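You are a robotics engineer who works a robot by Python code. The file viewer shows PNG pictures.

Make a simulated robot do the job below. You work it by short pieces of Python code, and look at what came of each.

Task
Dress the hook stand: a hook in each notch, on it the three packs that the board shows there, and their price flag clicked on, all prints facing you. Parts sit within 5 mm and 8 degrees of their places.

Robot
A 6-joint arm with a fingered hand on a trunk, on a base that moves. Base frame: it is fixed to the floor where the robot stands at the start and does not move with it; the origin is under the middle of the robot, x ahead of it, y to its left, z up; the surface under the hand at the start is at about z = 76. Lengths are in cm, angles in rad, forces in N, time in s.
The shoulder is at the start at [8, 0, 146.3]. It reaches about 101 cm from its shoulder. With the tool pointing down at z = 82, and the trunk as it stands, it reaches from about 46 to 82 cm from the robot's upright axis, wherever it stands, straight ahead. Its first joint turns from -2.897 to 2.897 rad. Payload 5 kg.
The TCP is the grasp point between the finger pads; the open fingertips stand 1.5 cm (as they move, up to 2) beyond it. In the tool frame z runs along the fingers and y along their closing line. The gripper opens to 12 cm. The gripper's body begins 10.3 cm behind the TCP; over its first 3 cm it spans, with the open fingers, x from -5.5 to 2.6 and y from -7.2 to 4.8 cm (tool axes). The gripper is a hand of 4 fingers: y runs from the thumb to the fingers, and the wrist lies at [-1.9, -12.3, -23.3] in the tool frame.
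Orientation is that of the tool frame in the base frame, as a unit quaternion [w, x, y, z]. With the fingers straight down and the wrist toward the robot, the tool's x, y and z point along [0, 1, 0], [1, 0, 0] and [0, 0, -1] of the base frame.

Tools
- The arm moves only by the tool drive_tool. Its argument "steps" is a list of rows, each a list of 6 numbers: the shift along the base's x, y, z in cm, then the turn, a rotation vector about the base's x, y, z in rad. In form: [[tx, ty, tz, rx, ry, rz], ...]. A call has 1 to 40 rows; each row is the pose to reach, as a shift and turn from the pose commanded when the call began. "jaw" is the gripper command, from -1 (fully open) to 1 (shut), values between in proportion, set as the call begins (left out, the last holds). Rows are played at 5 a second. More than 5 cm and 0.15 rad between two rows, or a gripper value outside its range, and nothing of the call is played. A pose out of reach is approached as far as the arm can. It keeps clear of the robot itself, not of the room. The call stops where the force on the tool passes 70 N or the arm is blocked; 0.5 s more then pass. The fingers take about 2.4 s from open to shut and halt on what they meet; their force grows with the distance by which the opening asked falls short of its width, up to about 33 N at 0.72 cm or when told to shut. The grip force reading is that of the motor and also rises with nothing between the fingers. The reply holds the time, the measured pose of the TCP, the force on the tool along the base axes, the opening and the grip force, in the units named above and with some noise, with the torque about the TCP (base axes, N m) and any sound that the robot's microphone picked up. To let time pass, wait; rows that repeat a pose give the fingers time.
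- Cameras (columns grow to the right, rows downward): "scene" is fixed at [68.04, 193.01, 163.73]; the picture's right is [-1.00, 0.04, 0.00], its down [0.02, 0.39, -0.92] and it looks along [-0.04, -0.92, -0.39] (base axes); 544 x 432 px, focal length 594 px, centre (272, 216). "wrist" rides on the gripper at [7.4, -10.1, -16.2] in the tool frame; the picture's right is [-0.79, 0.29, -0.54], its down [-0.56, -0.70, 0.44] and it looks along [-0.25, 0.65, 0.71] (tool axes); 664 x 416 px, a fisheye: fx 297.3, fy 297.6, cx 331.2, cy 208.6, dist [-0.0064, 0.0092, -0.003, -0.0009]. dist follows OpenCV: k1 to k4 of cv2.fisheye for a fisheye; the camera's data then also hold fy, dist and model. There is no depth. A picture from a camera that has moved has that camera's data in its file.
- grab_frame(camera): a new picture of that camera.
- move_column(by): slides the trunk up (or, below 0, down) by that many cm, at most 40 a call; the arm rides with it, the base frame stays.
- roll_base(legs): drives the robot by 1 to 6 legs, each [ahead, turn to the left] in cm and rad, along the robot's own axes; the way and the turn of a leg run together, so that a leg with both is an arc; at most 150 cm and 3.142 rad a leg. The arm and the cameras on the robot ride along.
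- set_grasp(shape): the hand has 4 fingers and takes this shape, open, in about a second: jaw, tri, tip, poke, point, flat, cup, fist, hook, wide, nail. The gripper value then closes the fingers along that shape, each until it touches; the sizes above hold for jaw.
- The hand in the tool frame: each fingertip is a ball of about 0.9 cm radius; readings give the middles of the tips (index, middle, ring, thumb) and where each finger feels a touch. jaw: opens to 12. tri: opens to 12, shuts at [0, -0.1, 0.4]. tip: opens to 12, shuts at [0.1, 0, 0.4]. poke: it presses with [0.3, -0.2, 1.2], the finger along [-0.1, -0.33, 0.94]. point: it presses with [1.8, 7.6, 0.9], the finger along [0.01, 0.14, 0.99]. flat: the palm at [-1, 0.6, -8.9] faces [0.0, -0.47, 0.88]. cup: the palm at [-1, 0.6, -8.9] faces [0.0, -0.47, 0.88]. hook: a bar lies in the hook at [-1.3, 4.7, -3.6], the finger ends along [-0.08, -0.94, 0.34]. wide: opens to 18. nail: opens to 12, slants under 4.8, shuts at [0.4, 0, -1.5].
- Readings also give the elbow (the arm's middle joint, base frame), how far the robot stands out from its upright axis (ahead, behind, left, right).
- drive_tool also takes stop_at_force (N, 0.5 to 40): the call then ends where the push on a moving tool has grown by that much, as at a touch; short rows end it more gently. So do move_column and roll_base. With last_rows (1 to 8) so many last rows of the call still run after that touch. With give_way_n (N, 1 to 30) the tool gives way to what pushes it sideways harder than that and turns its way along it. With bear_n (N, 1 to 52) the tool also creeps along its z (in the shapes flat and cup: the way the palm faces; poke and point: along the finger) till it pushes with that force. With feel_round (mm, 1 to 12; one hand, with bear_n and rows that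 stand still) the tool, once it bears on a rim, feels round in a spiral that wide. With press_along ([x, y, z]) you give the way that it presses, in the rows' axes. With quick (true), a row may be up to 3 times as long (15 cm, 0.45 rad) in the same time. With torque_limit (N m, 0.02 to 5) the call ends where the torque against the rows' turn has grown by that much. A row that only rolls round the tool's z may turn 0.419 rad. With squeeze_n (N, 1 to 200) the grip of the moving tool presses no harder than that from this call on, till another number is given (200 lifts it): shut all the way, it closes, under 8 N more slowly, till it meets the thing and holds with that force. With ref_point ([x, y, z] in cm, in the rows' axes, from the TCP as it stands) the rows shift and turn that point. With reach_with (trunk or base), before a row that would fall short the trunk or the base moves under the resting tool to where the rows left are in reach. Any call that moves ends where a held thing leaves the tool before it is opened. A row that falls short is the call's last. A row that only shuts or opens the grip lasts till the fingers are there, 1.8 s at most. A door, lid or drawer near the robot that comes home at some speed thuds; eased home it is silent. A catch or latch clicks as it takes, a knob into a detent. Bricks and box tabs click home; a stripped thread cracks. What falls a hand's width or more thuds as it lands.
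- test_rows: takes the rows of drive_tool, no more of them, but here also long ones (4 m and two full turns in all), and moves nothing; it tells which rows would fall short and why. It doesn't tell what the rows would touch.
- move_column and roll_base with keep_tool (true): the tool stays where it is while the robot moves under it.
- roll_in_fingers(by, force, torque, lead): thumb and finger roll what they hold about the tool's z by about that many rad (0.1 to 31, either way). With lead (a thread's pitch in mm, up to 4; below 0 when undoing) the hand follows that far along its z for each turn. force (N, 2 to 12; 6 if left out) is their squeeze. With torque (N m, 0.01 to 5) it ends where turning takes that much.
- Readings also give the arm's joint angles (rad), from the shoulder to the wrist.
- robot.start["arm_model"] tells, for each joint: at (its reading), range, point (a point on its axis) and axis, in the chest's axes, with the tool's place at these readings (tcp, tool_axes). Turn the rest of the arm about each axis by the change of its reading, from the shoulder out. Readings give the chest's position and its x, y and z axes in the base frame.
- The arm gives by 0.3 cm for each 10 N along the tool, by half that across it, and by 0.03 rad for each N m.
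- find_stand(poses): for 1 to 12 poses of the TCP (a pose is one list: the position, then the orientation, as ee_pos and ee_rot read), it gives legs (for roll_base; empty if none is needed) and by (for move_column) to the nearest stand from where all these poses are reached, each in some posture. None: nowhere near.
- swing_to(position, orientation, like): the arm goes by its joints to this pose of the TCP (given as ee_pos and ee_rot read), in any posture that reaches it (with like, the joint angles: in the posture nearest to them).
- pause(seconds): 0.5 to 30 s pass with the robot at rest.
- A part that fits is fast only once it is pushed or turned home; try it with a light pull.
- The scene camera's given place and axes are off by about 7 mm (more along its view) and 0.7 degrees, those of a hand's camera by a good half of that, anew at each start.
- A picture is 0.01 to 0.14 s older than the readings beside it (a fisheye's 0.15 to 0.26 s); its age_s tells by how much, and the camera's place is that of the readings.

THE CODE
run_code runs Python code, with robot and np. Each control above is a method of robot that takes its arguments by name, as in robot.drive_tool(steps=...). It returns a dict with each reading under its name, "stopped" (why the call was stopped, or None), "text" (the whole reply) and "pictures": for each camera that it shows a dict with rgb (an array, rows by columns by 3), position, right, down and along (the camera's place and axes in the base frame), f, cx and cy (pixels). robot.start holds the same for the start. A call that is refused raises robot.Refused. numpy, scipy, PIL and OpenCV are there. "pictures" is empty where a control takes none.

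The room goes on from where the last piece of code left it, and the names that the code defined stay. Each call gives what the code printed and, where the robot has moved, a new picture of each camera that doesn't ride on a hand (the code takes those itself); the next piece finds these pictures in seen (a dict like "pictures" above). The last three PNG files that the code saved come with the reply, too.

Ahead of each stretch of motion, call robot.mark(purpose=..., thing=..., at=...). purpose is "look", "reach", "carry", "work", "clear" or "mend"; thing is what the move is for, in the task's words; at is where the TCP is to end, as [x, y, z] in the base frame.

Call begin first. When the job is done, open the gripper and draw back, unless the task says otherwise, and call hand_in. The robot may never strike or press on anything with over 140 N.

Request:
begin()

```text
The code runs in /workdir/runs/start0.
time: 0.0
ee_pos: [68.94, -18.99, 126.65]
ee_rot: [0.0, 0.707, 0.707, 0.002]
force: [0.2, -1.0, 0.0]
torque: [0.01, 0.05, -0.01]
grip_width: 11.95
gripper_force: 0.1
shape: jaw
fingertips: [[0.75, 6.81, 0.39], [-1.38, 6.93, 0.56], [-3.64, 6.87, 0.01], [0.01, -6.93, 0.25]]
joint angles: [0.407, 0.843, 0.0, 1.789, 0.267, -2.011, -0.215]
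elbow: [38.04, -13.05, 122.24]
trunk travel left (down, up): [-74.3, 9.7]
robot x, y, heading: [-0.06, 0.22, 0.002]
stands out: [78.2, 29.6, 33.8, 33.8]
chest position: [0.08, 0.03, 146.32]
chest axes: [[1.0, 0.0, -0.0001], [0.0, 1.0, 0.0001], [0.0001, -0.0001, 1.0]]
at 0 s; pictures: scene
```

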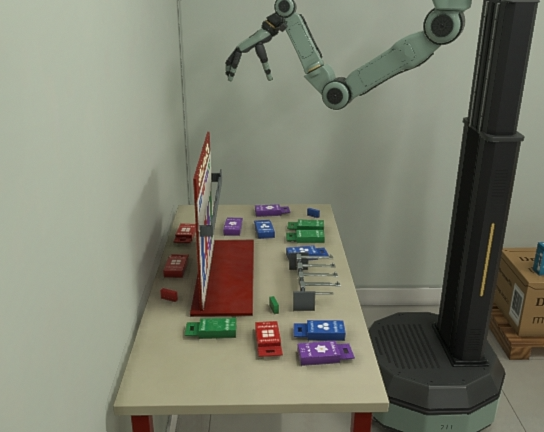

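```python
from PIL import Image
import cv2, json
print({k:(v if k!='pictures' else None) for k,v in robot.start.items()})
s=robot.grab_frame(camera='scene')
w=robot.grab_frame(camera='wrist')
print(s.keys())
for r in (s,w):
    for k,p in r['pictures'].items():
        print(k,{a:b for a,b in p.items() if a!='rgb'})
im=s['pictures']['scene']['rgb']
Image.fromarray(im).crop((100,110,400,420)).resize((1200,1240),Image.LANCZOS).save('s.png')
Image.fromarray(w['pictures']['wrist']['rgb']).resize((1328,832),Image.LANCZOS).save('w.png')
```

```text
{'stopped': None, 'text': 'time: 0.0\nee_pos: [68.94, -18.99, 126.65]\nee_rot: [0.0, 0.707, 0.707, 0.002]\nforce: [0.2, -1.0, 0.0]\ntorque: [0.01, 0.05, -0.01]\ngrip_width: 11.95\ngripper_force: 0.1\nshape: jaw\nfingertips: [[0.75, 6.81, 0.39], [-1.38, 6.93, 0.56], [-3.64, 6.87, 0.01], [0.01, -6.93, 0.25]]\njoint angles: [0.407, 0.843, 0.0, 1.789, 0.267, -2.011, -0.215]\nelbow: [38.04, -13.05, 122.24]\ntrunk travel left (down, up): [-74.3, 9.7]\nrobot x, y, heading: [-0.06, 0.22, 0.002]\nstands out: [78.2, 29.6, 33.8, 33.8]\nchest position: [0.08, 0.03, 146.32]\nchest axes: [[1.0, 0.0, -0.0001], [0.0, 1.0, 0.0001], [0.0001, -0.0001, 1.0]]', 'time': 0.0, 'ee_pos': [68.94, -18.99, 126.65], 'ee_rot': [0.0, 0.707, 0.707, 0.002], 'force': [0.2, -1.0, 0.0], 'torque': [0.01, 0.05, -0.01], 'grip_width': 11.95, 'gripper_force': 0.1, 'shape': 'jaw', 'fingertips': [[0.75, 6.81, 0.39], [-1.38, 6.93, 0.56], [-3.64, 6.87, 0.01], [0.01, -6.93, 0.25]], 'joint angles': [0.407, 0.843, 0.0, 1.789, 0.267, -2.011, -0.215], 'elbow': [38.04, -13.05, 122.24], 'trunk travel left (down, up)': [-74.3, 9.7], 'robot x, y, heading': [-0.06, 0.22, 0.002], 'stands out': [78.2, 29.6, 33.8, 33.8], 'chest position': [0.08, 0.03, 146.32], 'chest axes': [[1.0, 0.0, -0.0001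], [0.0, 1.0, 0.0001], [0.0001, -0.0001, 1.0]], 'pictures': None, 'arm_model': {'at': [0.40719, 0.84369, 0.0, 1.78861, 0.26721, -2.0101, -0.21502], 'range': [[-2.86234, 2.86234], [-1.15192, 2.16421], [0.0, 0.0], [0.03491, 2.56563], [-2.86234, 2.86234], [-2.00713, 2.00713], [-3.00197, 3.00197]], 'point': [[7.98, 0.01, 10.51], [7.98, 0.01, 0.01], [16.36, -3.6, -8.11], [38.28, -13.05, -24.16], [46.25, -16.49, -16.55], [56.59, -20.95, 3.63], [60.82, -20.96, -1.95]], 'axis': [[0.0001, -0.0001, -1.0], [-0.396, -0.9182, 0.0], [0.0, 0.0, 0.0], [-0.396, -0.9182, 0.0], [0.4476, -0.193, 0.8731], [-0.1702, -0.977, -0.1287], [0.6042, -0.0003, -0.7968]], 'slides': [False, False, False, False, False, False, False], 'tcp': [68.96, -19.02, -19.63], 'tool_axes': [[0.0002, 1.0, -0.0002], [1.0, -0.0002, 0.003], [0.003, -0.0002, -1.0]]}}
dict_keys(['stopped', 'text', 'taken', 'pictures'])
scene {'position': array([ 68.04, 193.01, 163.73]), 'right': array([-0.9992,  0.0397,  0.    ]), 'down': array([ 0.0154,  0.3871, -0.9219]), 'along': array([-0.0366, -0.9212, -0.3874]), 'f': 593.5, 'cx': 272.0, 'cy': 216.0, 'age_s': 0.049}
wrist {'position': array([ 58.99, -11.65, 142.68]), 'right': array([ 0.2858, -0.7888,  0.544 ]), 'down': array([-0.7002, -0.5596, -0.4435]), 'along': array([ 0.6543, -0.2542, -0.7122]), 'f': 297.3, 'cx': 331.2, 'cy': 208.6, 'fy': 297.6, 'dist': array([-0.0064,  0.0092, -0.003 , -0.0009]), 'model': 'fisheye', 'age_s': 0.216}
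at 0 s; pictures: s.png, w.png
```

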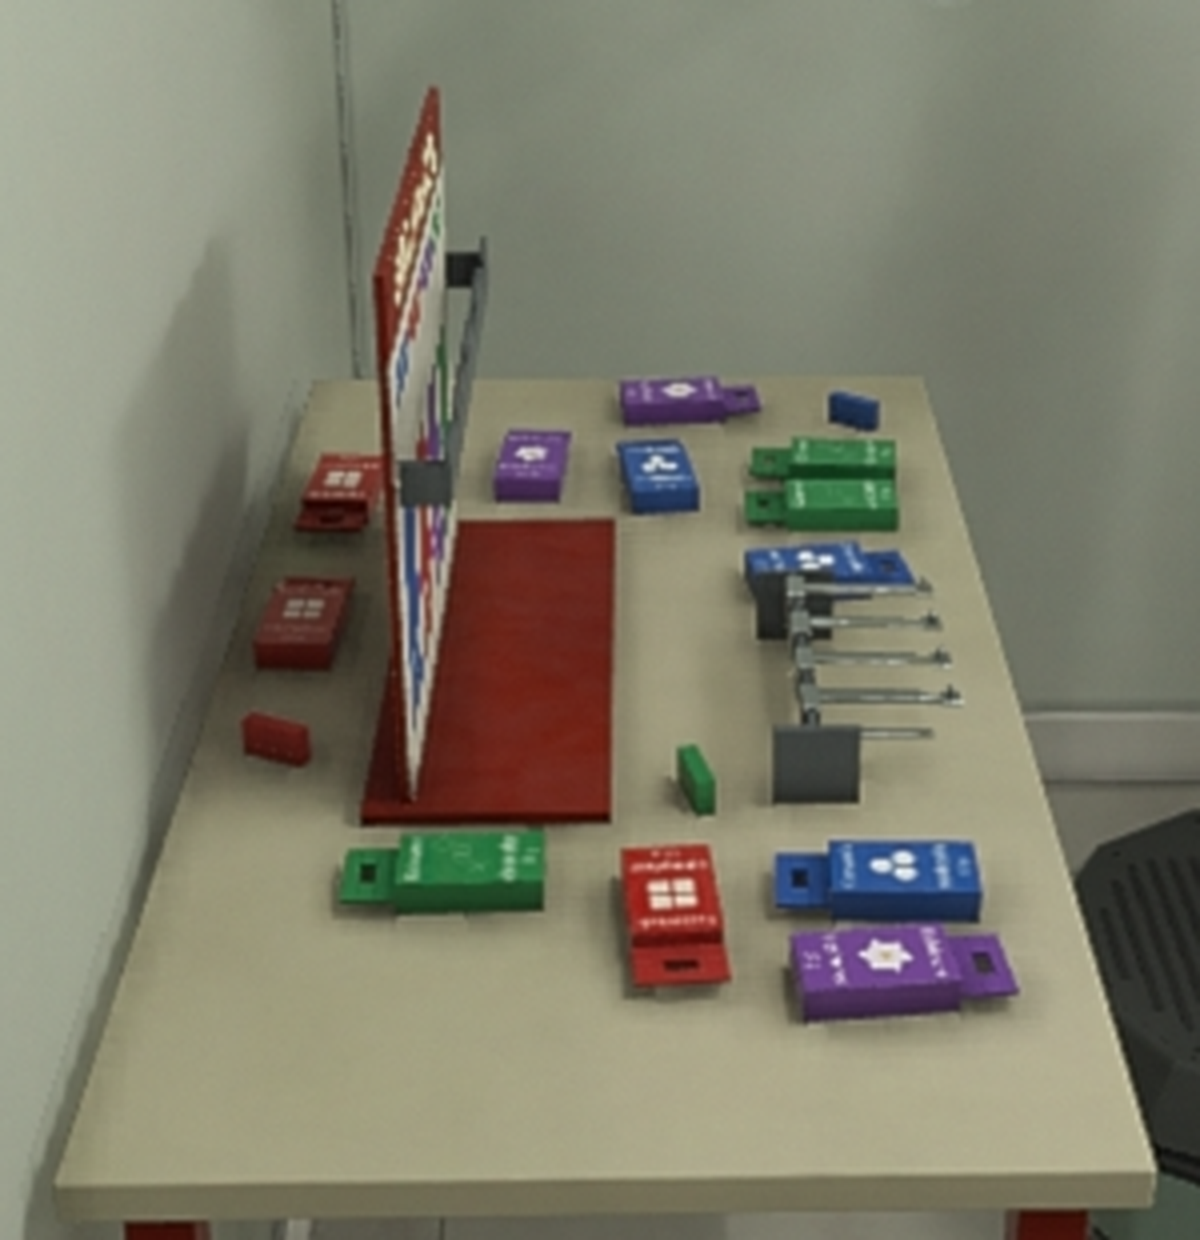

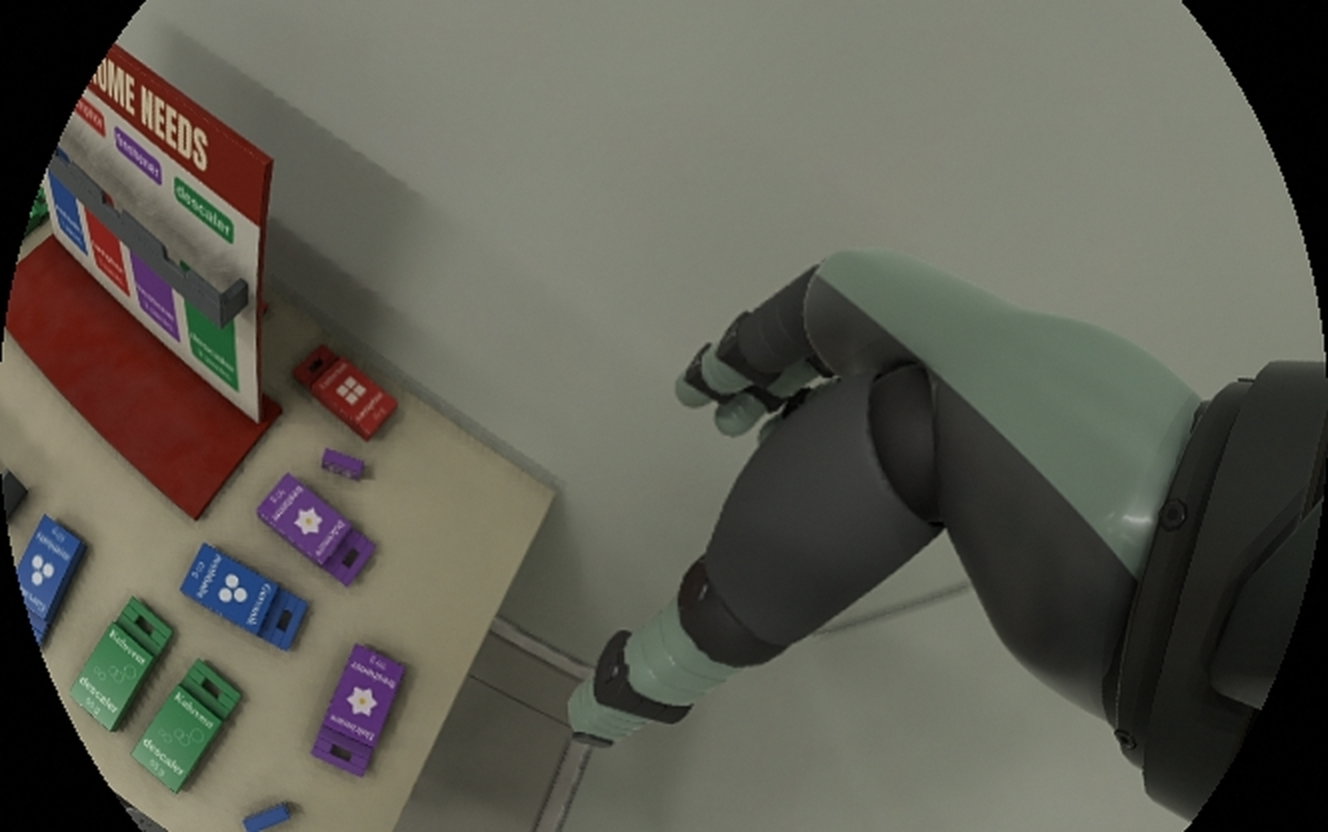

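```python
from scipy.spatial.transform import Rotation as Rot
from PIL import ImageDraw
np.set_printoptions(precision=3,suppress=True,linewidth=150)
def grab(cam,n=4):
    ims=[];ps=[]
    for i in range(n):
        p=robot.grab_frame(camera=cam)['pictures'][cam]; ims.append(p['rgb'].astype(np.float32)); ps.append(p)
    p=dict(ps[-1]); p['rgb']=np.clip(np.mean(ims,0),0,255).astype(np.uint8)
    for k in ('position','right','down','along'): p[k]=np.mean([q[k] for q in ps],0)
    return p
def ray(p,u,v):
    if 'dist' in p:
        x=(u-p['cx'])/p['f'];y=(v-p['cy'])/p['fy'];td=np.hypot(x,y);k=p['dist'];t=td
        for _ in range(20): t=td/(1+k[0]*t**2+k[1]*t**4+k[2]*t**6+k[3]*t**8)
        s=np.sin(t)/max(td,1e-9); d=np.array([x*s,y*s,np.cos(t)])
    else: d=np.array([(u-p['cx'])/p['f'],(v-p['cy'])/p['f'],1.])
    d=d[0]*p['right']+d[1]*p['down']+d[2]*p['along']
    return d/np.linalg.norm(d)
def proj(p,P):
    P=np.asarray(P,float);d=P-p['position'];x=d@p['right'];y=d@p['down'];z=d@p['along']
    if 'dist' in p:
        r=np.hypot(x,y);t=np.arctan2(r,z);k=p['dist'];td=t*(1+k[0]*t**2+k[1]*t**4+k[2]*t**6+k[3]*t**8)
        s=td/np.maximum(r,1e-9)
        return np.stack([p['cx']+p['f']*x*s,p['cy']+p['fy']*y*s],-1)
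    return np.stack([p['cx']+p['f']*x/z,p['cy']+p['f']*y/z],-1)
def hit(p,u,v,val,ax=2):
    d=ray(p,u,v);return p['position']+d*(val-p['position'][ax])/d[ax]
def tri(obs):
    A=np.zeros((3,3));b=np.zeros(3)
    for p,u,v in obs:
        d=ray(p,u,v);M=np.eye(3)-np.outer(d,d);A+=M;b+=M@p['position']
    X=np.linalg.solve(A,b)
    return X,[np.round(proj(p,X)-[u,v],1).tolist() for p,u,v in obs]
def crop(p,box,sc,name,pts=None,grid=True,gain=1.0):
    x0,y0,x1,y1=box
    a=np.clip(p['rgb'].astype(float)*gain,0,255).astype(np.uint8)
    im=Image.fromarray(a).crop(box).resize((int((x1-x0)*sc),int((y1-y0)*sc)),Image.BICUBIC)
    d=ImageDraw.Draw(im)
    if grid:
        st=10 if sc>=5 else 20
        for x in range((x0//st+1)*st,x1,st):
            d.line([((x-x0+.5)*sc,0),((x-x0+.5)*sc,8)],fill='yellow');d.text(((x-x0+.5)*sc-8,9),str(x),fill='yellow')
        for y in range((y0//st+1)*st,y1,st):
            d.line([(0,(y-y0+.5)*sc),(8,(y-y0+.5)*sc)],fill='yellow');d.text((10,(y-y0+.5)*sc-5),str(y),fill='yellow')
    if pts is not None:
        for P in pts:
            u,v=proj(p,P);u=(u-x0+.5)*sc;v=(v-y0+.5)*sc
            d.ellipse([u-3,v-3,u+3,v+3],outline='cyan')
    im.save(name)
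S0=grab('scene',12);W0=grab('wrist',8)
crop(S0,(270,235,360,325),13,'a.png',gain=1.3)
crop(W0,(0,10,170,230),6,'b.png',gain=1.3)
crop(W0,(0,160,240,416),5,'c.png',gain=1.3)
```

```text
at 0 s; pictures: a.png, b.png, c.png
```

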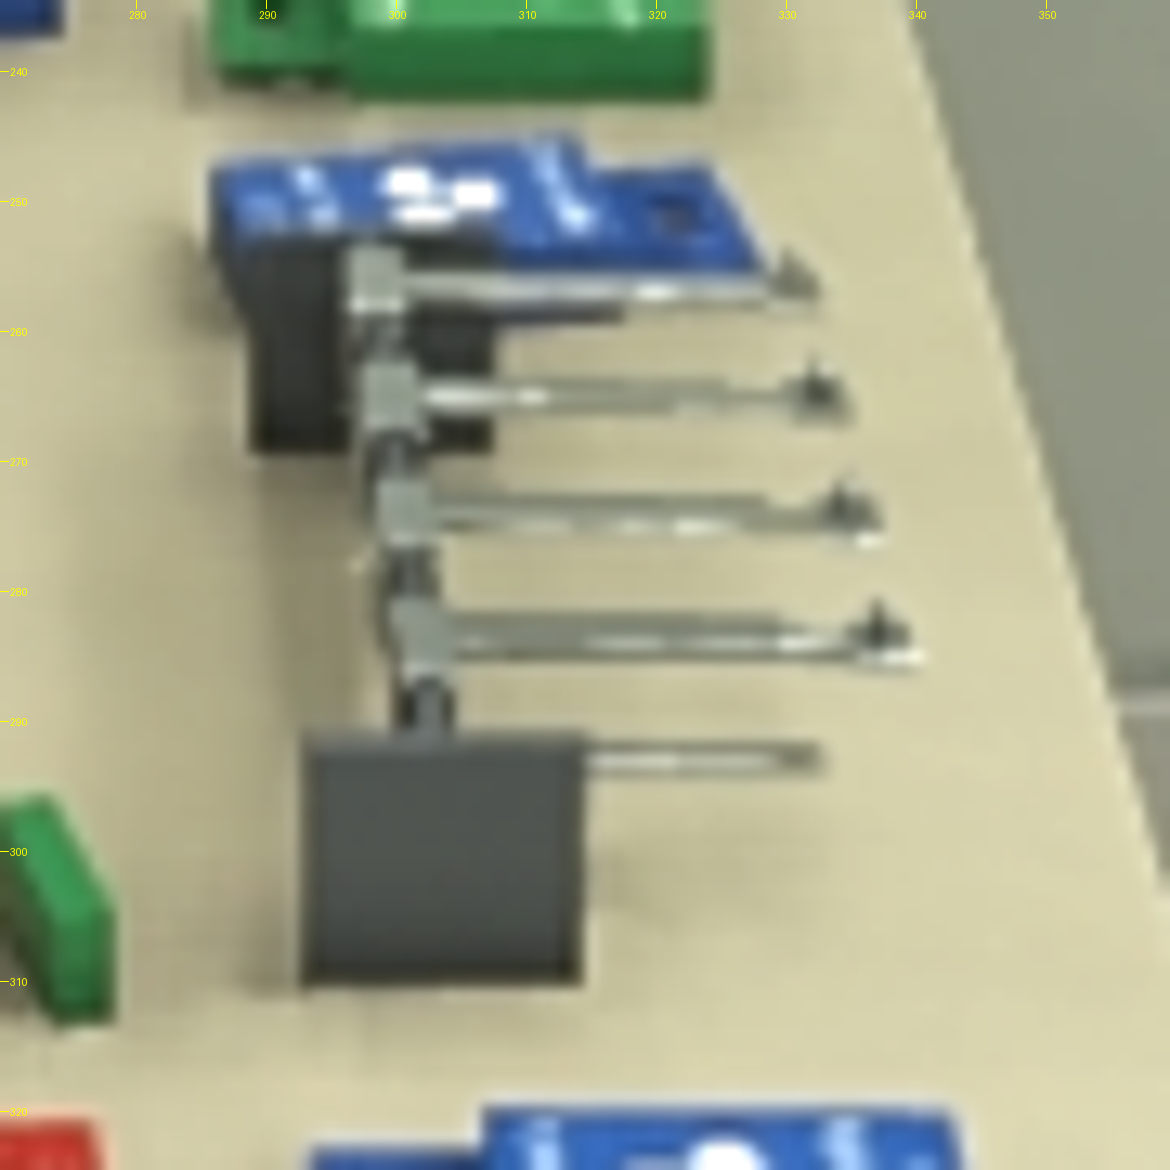

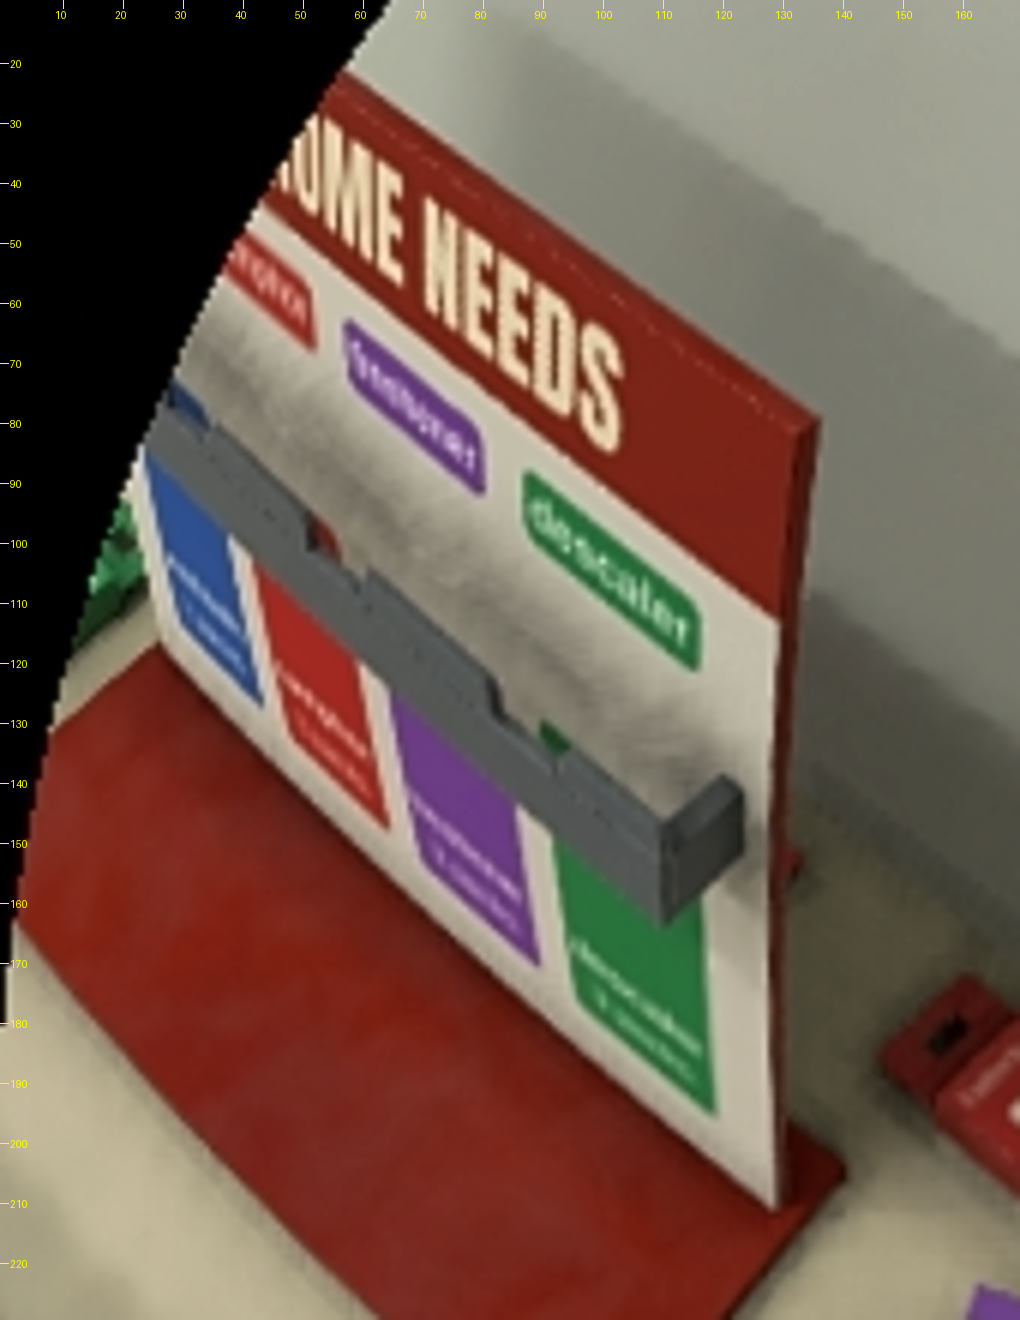

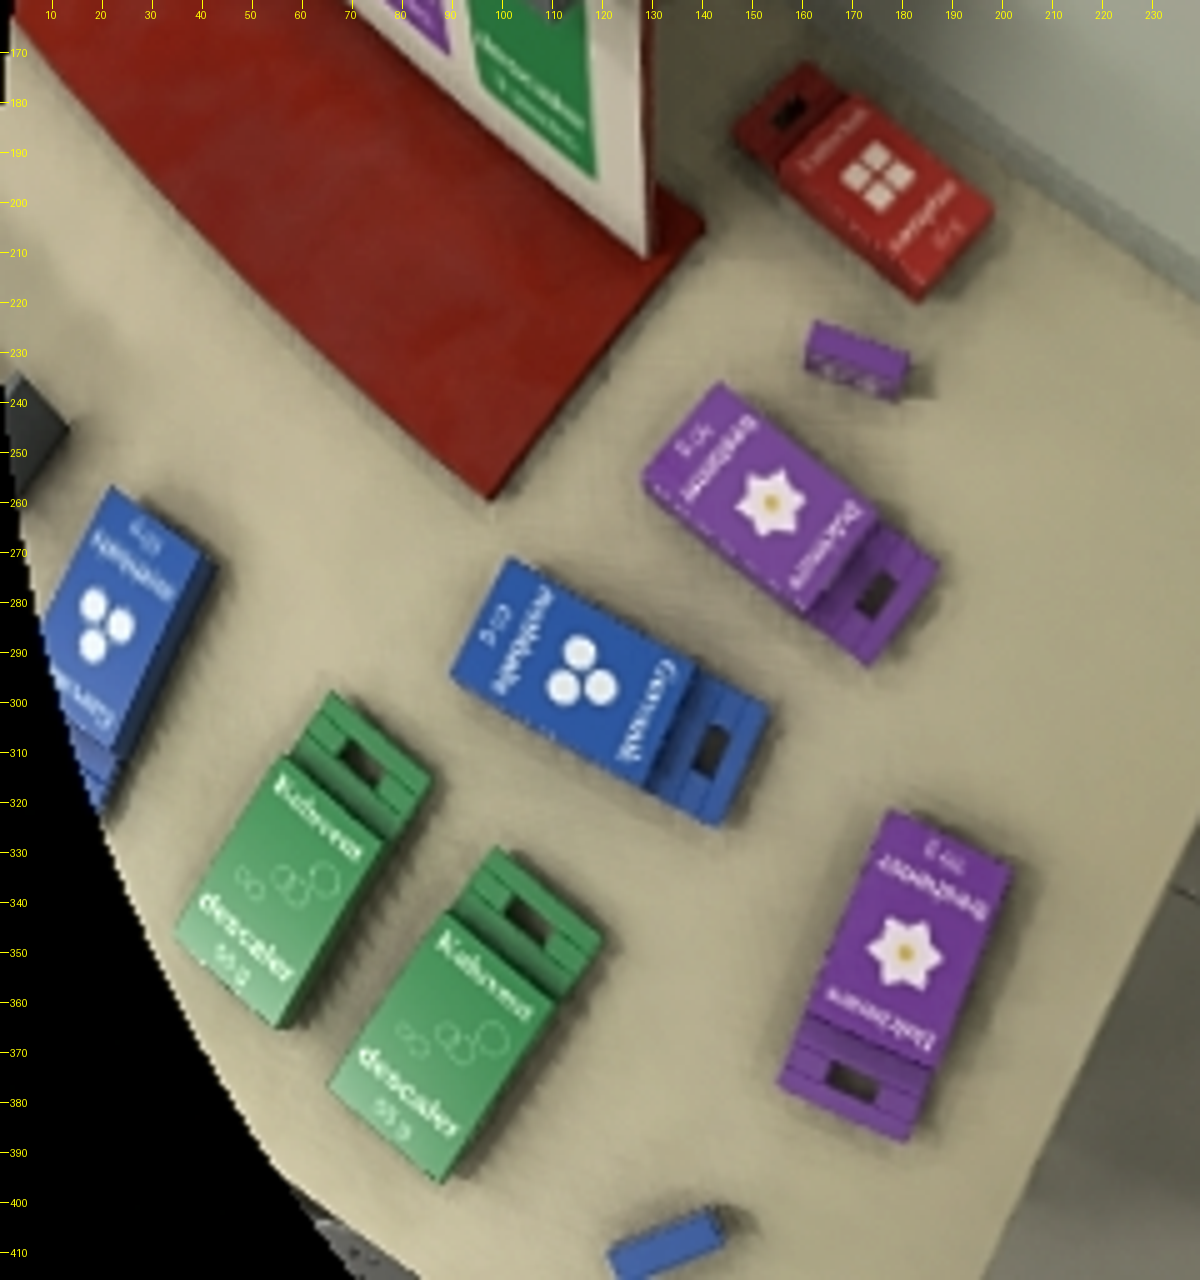

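```python
crop(S0,(150,120,270,330),6,'a.png',gain=1.3)
crop(S0,(160,195,340,265),7,'b.png',gain=1.3)
crop(S0,(150,280,370,375),6,'c.png',gain=1.3)
```

```text
at 0 s; pictures: a.png, b.png, c.png
```

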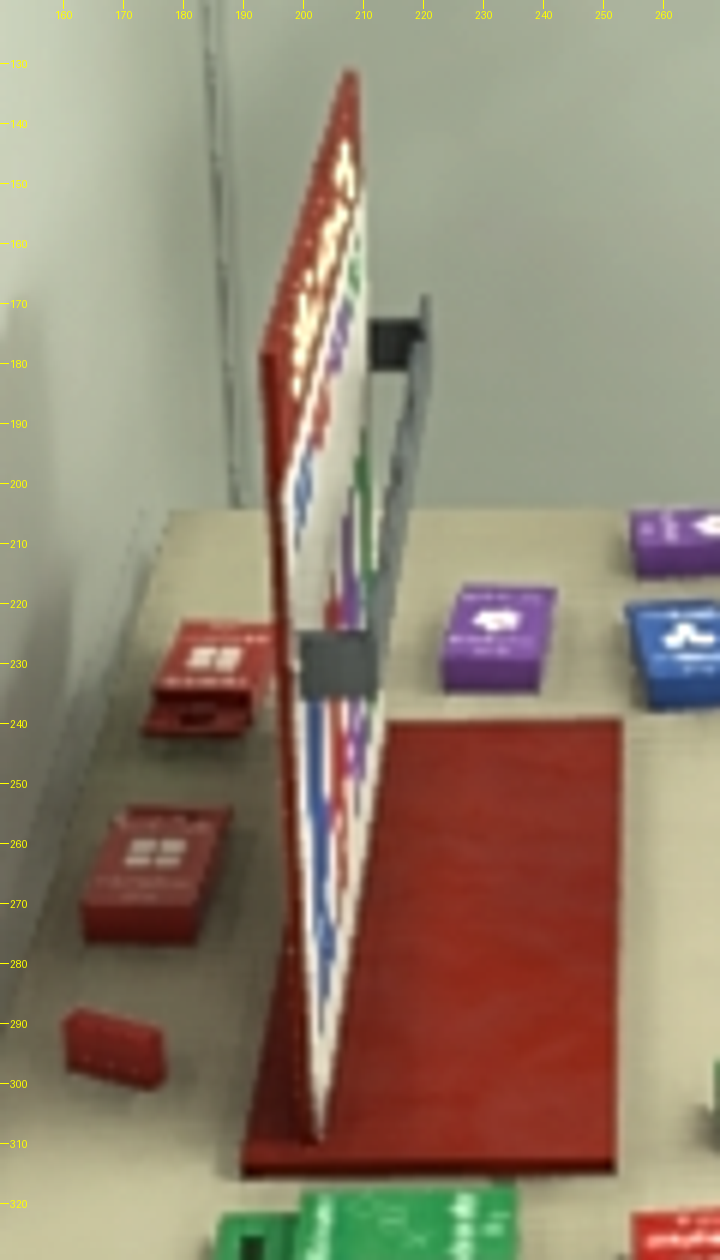

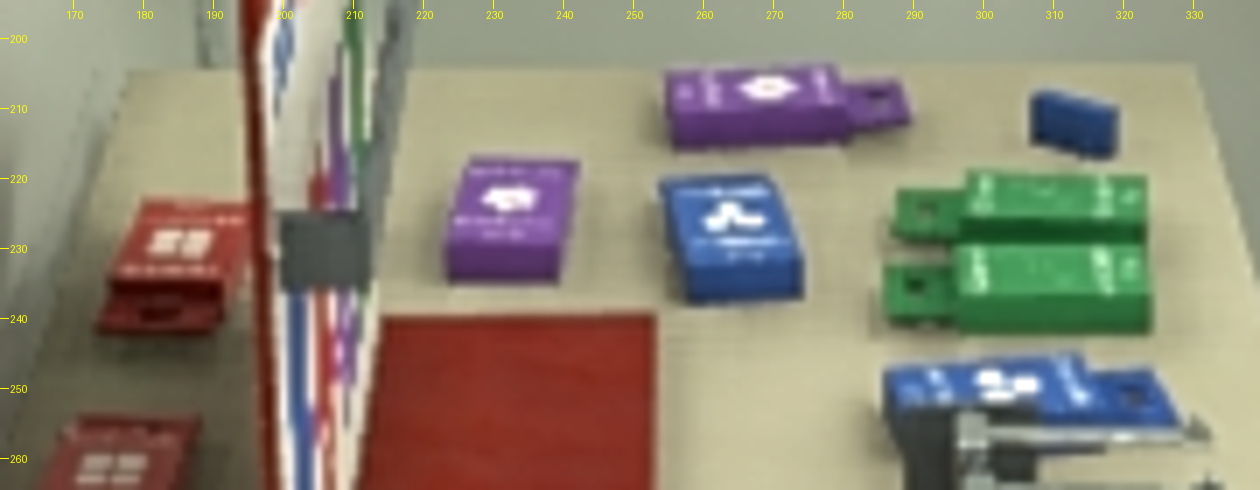

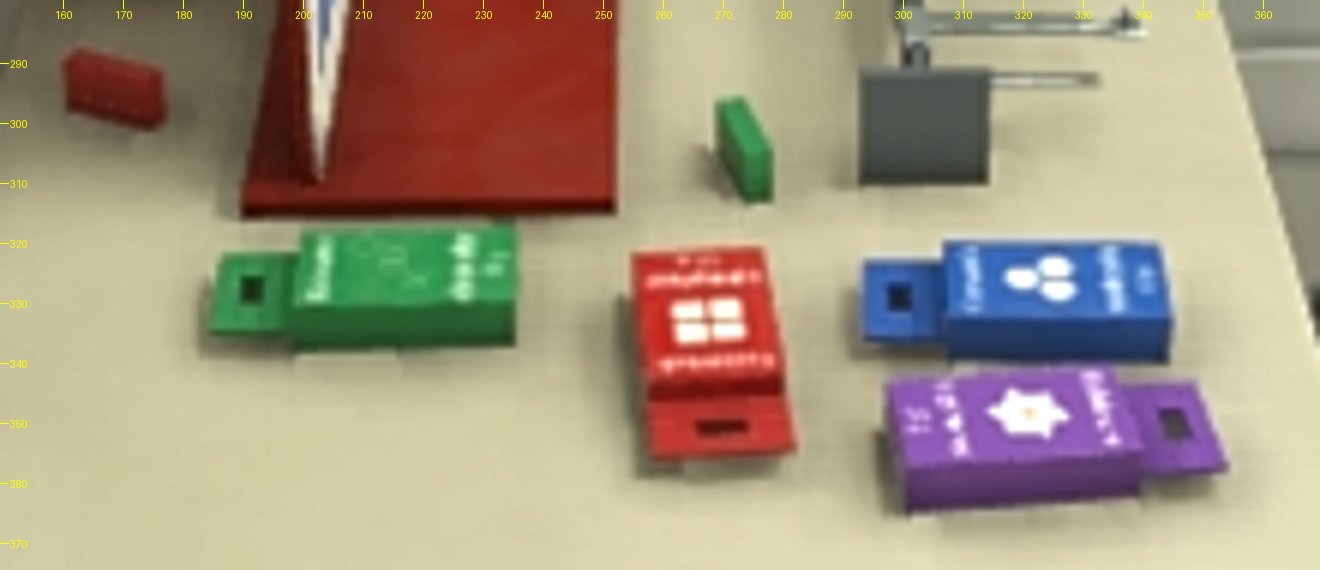

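```python
T=lambda a,b:tri([(S0,*a),(W0,*b)])
for n,a,b in [('board top right',(208.5,131),(133,81.5)),('base front right top',(253.3,239.3),(97.5,259)),('table far corner',(178,204.5),(276,245)),
 ('rail top right',(220.3,169),(110,147)),
 ('purple star',(232.5,222.7),(153.5,260)),('purple2 star',(269,207),(180.5,350)),('blue',(264.5,225.5),(115.5,294.5)),('red',(185.3,229.3),(175,195)),('blue2',(303,249.5),(20,284.5)),
 ('green hole',(290,235.5),(71.5,312)),('green2 hole',(291.7,225),(105,343.5)),('purple2 hole',(284.7,209),(169.5,376)),('red hole',(182.3,239.2),(157.3,182))]:
    print(n,*T(a,b))
for n,uv,z in [('base FL',(252,315),76),('base BL',(190,316),76),('rack near bl',(292.7,310.3),76),('rack near br',(314.3,310.3),76),('rack far bl',(288.7,269.3),76),('rack far br',(307.5,269.3),76),
 ('tab near L',(114,406),76),('tab near R',(388.5,403),76),('tab far R',(330,203.5),76),('tab far L',(178,204.5),76),('redflag',(169,299.5),76),('greenflag',(274,308),76),('blueflag',(313,216),76),
 ('green3',(217,324),78.4),('red2',(267.5,333),78.4),('blue3',(324,326),78.4),('purple3',(321,348.5),78.4),('red3',(175.3,261.5),78.4)]:
    print(n,hit(S0,*uv,z))
```

```text
board top right [ 81.12    8.919 116.039] [[-1.0, -0.7], [-2.0, 2.3]]
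base front right top [68.053  8.628 77.796] [[-2.7, -0.4], [-2.5, 3.4]]
table far corner [ 96.646 -24.564  77.982] [[-1.0, -0.6], [-1.0, 1.3]]
rail top right [ 78.085  10.411 103.95 ] [[-2.0, -0.9], [-3.0, 3.5]]
purple star [75.193 -2.035 79.571] [[-2.2, -0.6], [-2.2, 3.0]]
purple2 star [ 61.885 -16.117  79.604] [[-2.7, -0.2], [-2.4, 4.1]]
blue [64.092  0.725 79.381] [[-2.9, -0.3], [-2.8, 4.0]]
red [91.238  2.931 79.537] [[-1.5, -0.7], [-1.4, 1.8]]
blue2 [52.104 19.772 78.793] [[-3.2, 0.3], [-2.8, 3.7]]
green hole [55.413  6.956 78.044] [[-2.9, 0.1], [-2.6, 3.8]]
green2 hole [54.303 -2.248 77.939] [[-3.1, 0.2], [-2.7, 4.4]]
purple2 hole [ 55.898 -16.569  78.405] [[-2.7, 0.0], [-2.3, 4.2]]
red hole [91.769  8.765 78.46 ] [[-1.5, -0.7], [-1.4, 1.8]]
base FL [67.982 53.926 76.   ]
base BL [84.859 53.759 76.   ]
rack near bl [56.701 51.968 76.   ]
rack near br [50.725 52.205 76.   ]
rack far bl [56.223 27.824 76.   ]
rack far br [50.318 28.059 76.   ]
tab near L [98.16  89.173 76.   ]
tab near R [38.547 90.582 76.   ]
tab far R [ 35.957 -27.63   76.   ]
tab far L [ 96.851 -28.961  76.   ]
redflag [91.618 44.793 76.   ]
greenflag [61.823 50.562 76.   ]
blueflag [ 44.12  -14.982  76.   ]
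green3 [77.078 61.68  78.4  ]
red2 [64.144 66.292 78.4  ]
blue3 [49.501 63.704 78.4  ]
purple3 [51.404 73.404 78.4  ]
red3 [91.769 25.733 78.4  ]
at 0 s; pictures: none, as the robot has not moved
```

```python
AM=robot.start['arm_model']
Q0=np.array(AM['at']);PT=np.array(AM['point']);AX=np.array(AM['axis']);RNG=np.array(AM['range'])
TCP0=np.array(AM['tcp']);RT0=np.array(AM['tool_axes']).T
JI=[0,1,3,4,5,6]
def q2R(q): return Rot.from_quat([q[1],q[2],q[3],q[0]]).as_matrix()
def R2q(R):
    x=Rot.from_matrix(R).as_quat();return [x[3],x[0],x[1],x[2]]
def rodr(a,t):
    K=np.array([[0,-a[2],a[1]],[a[2],0,-a[0]],[-a[1],a[0],0]]);return np.eye(3)+np.sin(t)*K+(1-np.cos(t))*K@K
def fk(q,base=(0.08,0.03,0.,146.32),full=False):
    Rb=rodr([0,0,1],base[2]);R=Rb.copy();t=np.array([base[0],base[1],base[3]],float);pts=[];axs=[];Ts=[]
    for j in JI:
        a=AX[j]/np.linalg.norm(AX[j]);pts.append(R@PT[j]+t);axs.append(R@a)
        Rj=rodr(a,q[j]-Q0[j]);t=t+R@(PT[j]-Rj@PT[j]);R=R@Rj;Ts.append((R,t))
    if full: return R@TCP0+t,R@RT0,np.array(pts),np.array(axs),Ts
    return R@TCP0+t,R@RT0
p,R,pts,axs,Ts=fk(Q0,full=True);print(p,R,pts)
crop(S0,(210,0,400,120),7,'a.png',pts=list(pts)+[p,W0['position']]+[p+R@np.array(f) for f in robot.start['fingertips']],gain=1.3)
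crop(S0,(340,0,544,432),3,'b.png',pts=list(pts)+[[0,0,0],[0,0,30],[0,0,146],[30,0,20]],gain=1.3)
crop(W0,(200,220,400,416),6,'c.png',gain=1.5)
for uv in [(178,0),(188,200)]:
    for y in (-40,-60,-80): print(uv,hit(S0,*uv,y,1))
for uv in [(370,305),(350,305)]: print(hit(S0,*uv,0))
```

```text
[ 69.04 -18.99 126.69] [[ 0.     1.     0.003]
 [ 1.    -0.    -0.   ]
 [-0.     0.003 -1.   ]] [[  8.06   0.04 156.83]
 [  8.06   0.04 146.33]
 [ 38.36 -13.02 122.16]
 [ 46.33 -16.46 129.77]
 [ 56.67 -20.92 149.95]
 [ 60.9  -20.93 144.37]]
(178, 0) [ 93.351 -40.    152.415]
(178, 0) [ 95.523 -60.    151.444]
(178, 0) [ 97.696 -80.    150.472]
(188, 200) [ 93.996 -40.     73.598]
(188, 200) [ 96.224 -60.     65.861]
(188, 200) [ 98.452 -80.     58.125]
[  5.967 -73.805   0.   ]
[ 16.455 -74.222   0.   ]
at 0 s; pictures: a.png, b.png, c.png
```

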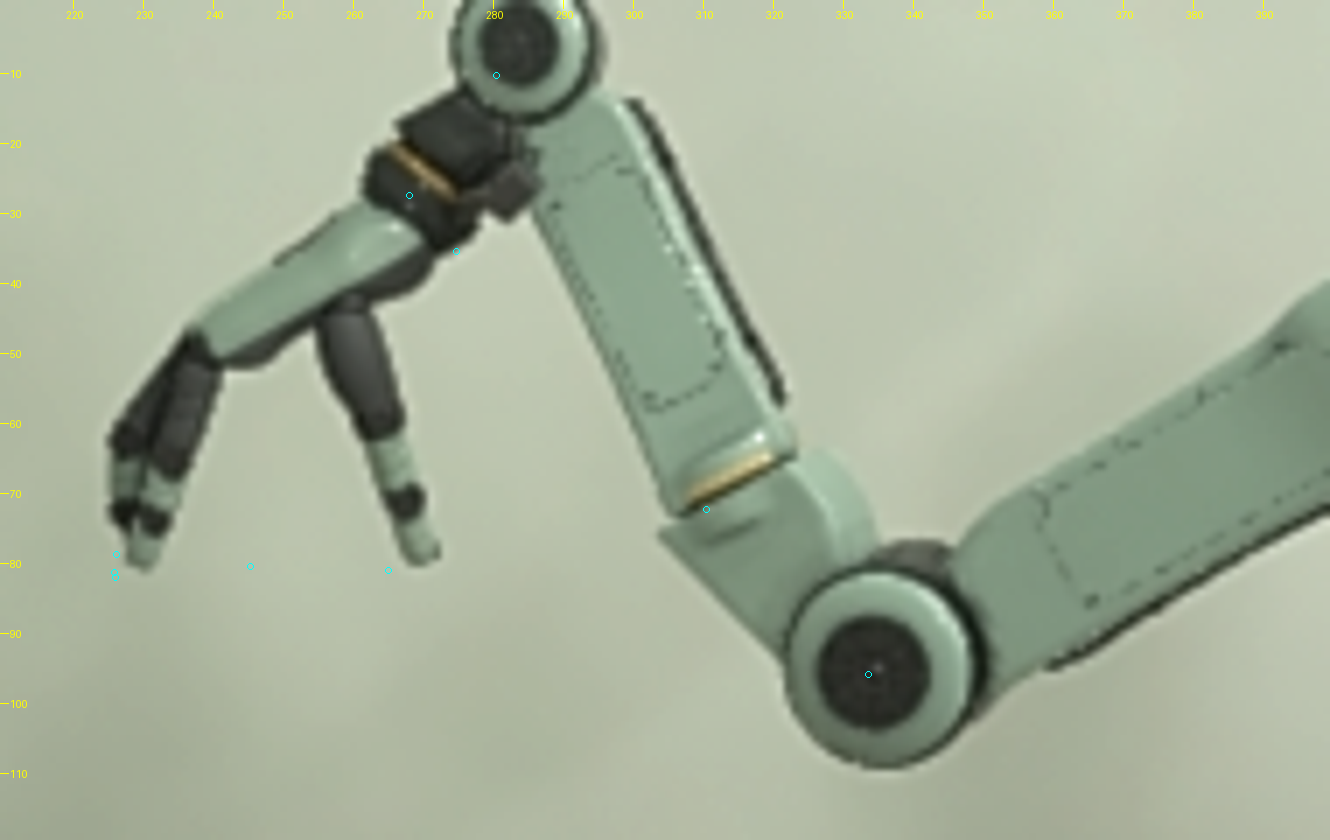

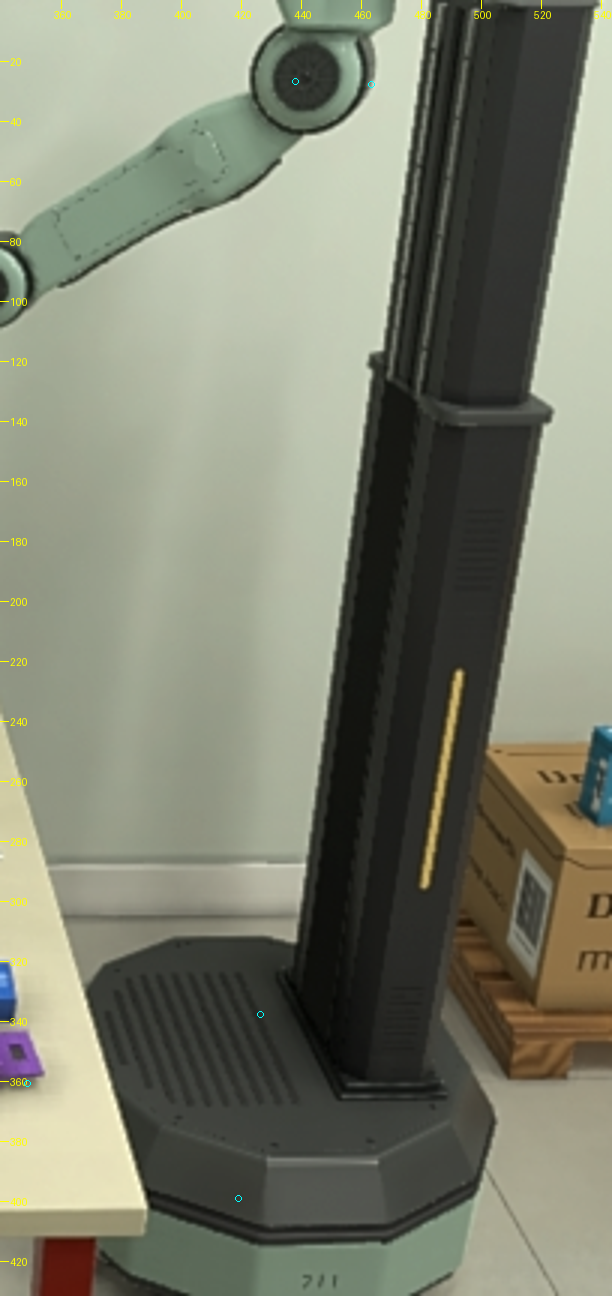

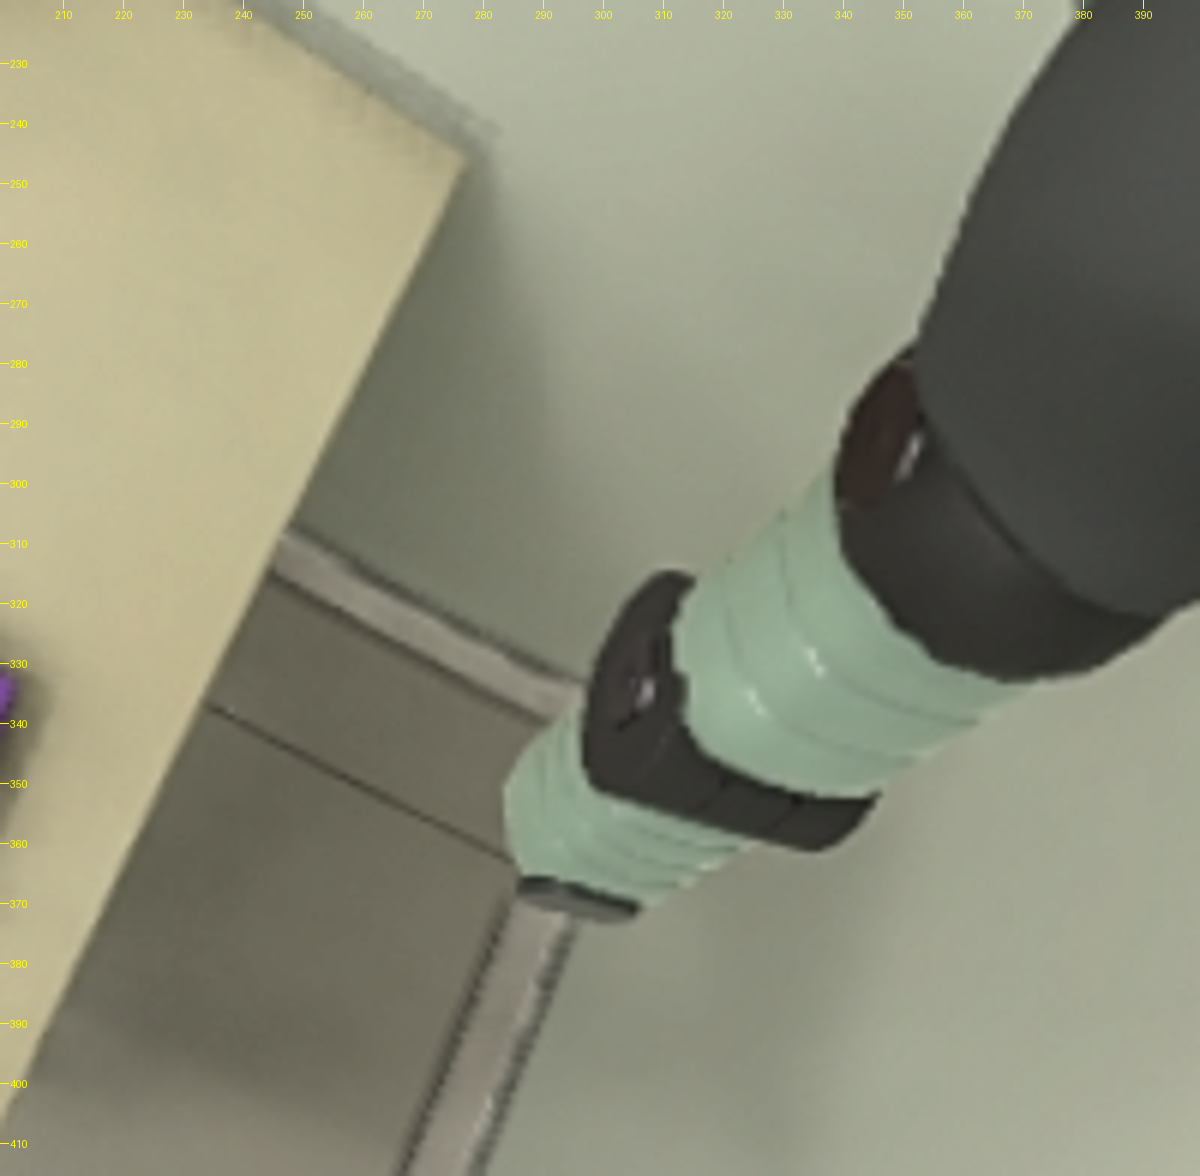

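```python
UA=[AX[j]/np.linalg.norm(AX[j]) if j!=2 else None for j in range(7)]
def ik(P,R,base,seed,it=60):
    q=np.array(seed,float)
    for i in range(it):
        p,Rc,pts,axs,_=fk(q,base,True)
        e=np.r_[(P-p)/30,Rot.from_matrix(R@Rc.T).as_rotvec()]
        if np.linalg.norm(e)<2e-4: return q
        J=np.vstack([np.cross(axs,p-pts).T/30,axs.T])
        dq=J.T@np.linalg.solve(J@J.T+1e-4*np.eye(6),e)
        m=np.abs(dq).max()
        if m>0.5:dq*=0.5/m
        q[JI]+=dq
    return None
WR=np.array([-1.93,-12.37,-23.26])
L1=np.linalg.norm(PT[3]-PT[1]);L2=np.linalg.norm(PT[5]-PT[3])
def ang(v): return np.arctan2(np.hypot(v[0],v[1]),-v[2])
A1=ang(PT[3]-PT[1]);A2=ang(PT[5]-PT[3])
print(L1,L2,A1-Q0[1],A2-A1-Q0[3])
wrap=lambda a:(a+np.pi)%(2*np.pi)-np.pi
def ikall(P,R,base):
    P=np.asarray(P,float);W=P+R@WR
    sh=np.array([base[0]+7.98*np.cos(base[2]),base[1]+7.98*np.sin(base[2]),base[3]])
    d=W-sh;D=np.linalg.norm(d)
    if D>L1+L2-0.05 or D<20: return []
    q=Q0.copy();q[0]=wrap(-(np.arctan2(d[1],d[0])-base[2]))
    el=np.pi-np.arccos((L1**2+L2**2-D**2)/(2*L1*L2));a=np.arccos((L1**2+D**2-L2**2)/(2*L1*D))
    q[1]=ang(d)-a-(A1-Q0[1]);q[3]=el-(A2-A1-Q0[3]);q[4:]=0
    _,R0_,pts,axs,_=fk(q,base,True)
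    f=axs[3];h=R@np.array([0,.6042,.7968]);b=np.arccos(np.clip(f@h,-1,1));n=np.cross(f,h);n/=max(np.linalg.norm(n),1e-9)
    out=[]
    for s in (1,-1):
        qq=q.copy();qq[5]=s*b;nn=s*n
        qq[4]=np.arctan2(np.cross(axs[4],nn)@f,axs[4]@nn)
        _,Rc=fk(qq,base);qq[6]=Rot.from_matrix(R@Rc.T).as_rotvec()@h
        out.append(qq)
    return out
def marg(q): return min(min(q[j]-RNG[j,0],RNG[j,1]-q[j]) for j in JI)
def Rzx(z,x):
    z=np.array(z,float);z/=np.linalg.norm(z);x=np.array(x,float);x=x-z*(x@z);x/=np.linalg.norm(x);return np.array([x,np.cross(z,x),z]).T
B0=(0.08,0.03,0,146.32)
for q in ikall(p,R,B0): print(q,fk(q,B0)[0])
D=[0,0,-1]
poses={'gA':([51,7,77.5],Rzx(D,[1,0,0])),'gB':([50,-2,77.5],Rzx(D,[1,0,0])),'gC':([78.5,61.7,77.5],Rzx(D,[1,0,0])),
'bA':([53,20,77.5],Rzx(D,[-1,0,0])),'bB':([65,.7,77.5],Rzx(D,[0,-1,0])),'bC':([51,63.7,77.5],Rzx(D,[1,0,0])),
'pA':([76,-2,77.5],Rzx(D,[0,-1,0])),'pB':([63,-16,77.5],Rzx(D,[-1,0,0])),'pC':([53,73.4,77.5],Rzx(D,[-1,0,0])),
'rA':([92.5,3,77.5],Rzx(D,[0,1,0])),'rB':([65.5,66.3,77.5],Rzx(D,[0,1,0])),
'h1o':([65,46,94],Rzx([1,0,0],[0,0,1])),'h4o':([65,16,94],Rzx([1,0,0],[0,0,1])),'h1i':([76,46,94],Rzx([1,0,0],[0,0,1])),'h4i':([76,16,94],Rzx([1,0,0],[0,0,1])),
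'hkL':([51,47,81],Rzx([1,0,-1],[0,0,1])),'hkR':([51,33,81],Rzx([1,0,-1],[0,0,1])),'plL':([76,46,104],Rzx([1,0,-1],[0,0,1])),'plR':([76,16,104],Rzx([1,0,-1],[0,0,1])),
'hkLv':([51,47,81],Rzx(D,[1,0,0])),'plLv':([76,46,104],Rzx(D,[1,0,0])),'plRv':([76,16,104],Rzx(D,[1,0,0]))}
for sx,sy in [(8,0),(15,25),(20,20),(20,35),(25,30),(25,15),(20,50)]:
    print('shoulder',sx,sy)
    s=''
    for n,(P,R_) in poses.items():
        ok=[z for z in range(100,157,2) if any(marg(q)>0.08 for q in ikall(P,R_,(sx-7.98,sy,0,z)))]
        s+=f" {n}:{ok[0]}-{ok[-1]}" if ok else f" {n}:NO"
    print(s)
```

```text
40.90039730858369 34.20453478707173 0.0948730892467956 -0.20800832593895735
[ 0.407  0.842  0.     1.791 -2.873  2.008  2.927] [ 69.049 -18.952 126.696]
[ 0.407  0.842  0.     1.791  0.268 -2.008 -0.214] [ 69.044 -18.969 126.702]
shoulder 8 0
 gA:140-156 gB:138-156 gC:NO bA:124-156 bB:NO bC:NO pA:NO pB:130-140 pC:NO rA:100-120 rB:NO h1o:100-124 h4o:100-152 h1i:100-106 h4i:100-144 hkL:128-134 hkR:132-150 plL:NO plR:116-156 hkLv:NO plLv:NO plRv:144-148
shoulder 15 25
 gA:128-156 gB:122-156 gC:NO bA:140-156 bB:136-136 bC:140-142 pA:NO pB:NO pC:108-152 rA:100-128 rB:106-152 h1o:100-152 h4o:110-156 h1i:100-146 h4i:100-156 hkL:136-156 hkR:124-156 plL:128-156 plR:120-156 hkLv:150-156 plLv:154-156 plRv:150-156
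shoulder 20 20
 gA:130-156 gB:124-156 gC:NO bA:140-156 bB:144-144 bC:140-140 pA:NO pB:134-136 pC:104-152 rA:100-140 rB:108-150 h1o:100-152 h4o:116-156 h1i:100-146 h4i:100-156 hkL:144-156 hkR:136-156 plL:136-156 plR:124-156 hkLv:152-156 plLv:NO plRv:156-156
shoulder 20 35
 gA:122-156 gB:118-156 gC:126-130 bA:146-156 bB:136-136 bC:148-156 pA:NO pB:NO pC:116-156 rA:100-130 rB:112-156 h1o:100-156 h4o:116-156 h1i:100-154 h4i:100-156 hkL:136-156 hkR:124-156 plL:130-156 plR:120-156 hkLv:152-156 plLv:NO plRv:148-156
shoulder 25 30
 gA:122-156 gB:120-156 gC:130-132 bA:146-156 bB:144-146 bC:148-154 pA:NO pB:NO pC:114-156 rA:100-142 rB:114-156 h1o:100-156 h4o:120-156 h1i:100-154 h4i:108-156 hkL:146-156 hkR:134-156 plL:138-156 plR:126-156 hkLv:154-156 plLv:NO plRv:154-156
shoulder 25 15
 gA:134-156 gB:126-156 gC:NO bA:138-156 bB:150-150 bC:NO pA:138-138 pB:142-146 pC:102-150 rA:100-148 rB:108-148 h1o:100-150 h4o:116-156 h1i:100-146 h4i:102-156 hkL:148-156 hkR:146-156 plL:144-156 plR:130-156 hkLv:152-156 plLv:NO plRv:NO
shoulder 20 50
 gA:114-156 gB:108-156 gC:132-142 bA:144-150 bB:NO bC:148-156 pA:NO pB:NO pC:124-156 rA:NO rB:114-156 h1o:116-156 h4o:102-156 h1i:100-156 h4i:100-156 hkL:124-156 hkR:126-156 plL:124-156 plR:114-156 hkLv:142-156 plLv:156-156 plRv:136-156
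at 0 s; pictures: none, as the robot has not moved
```

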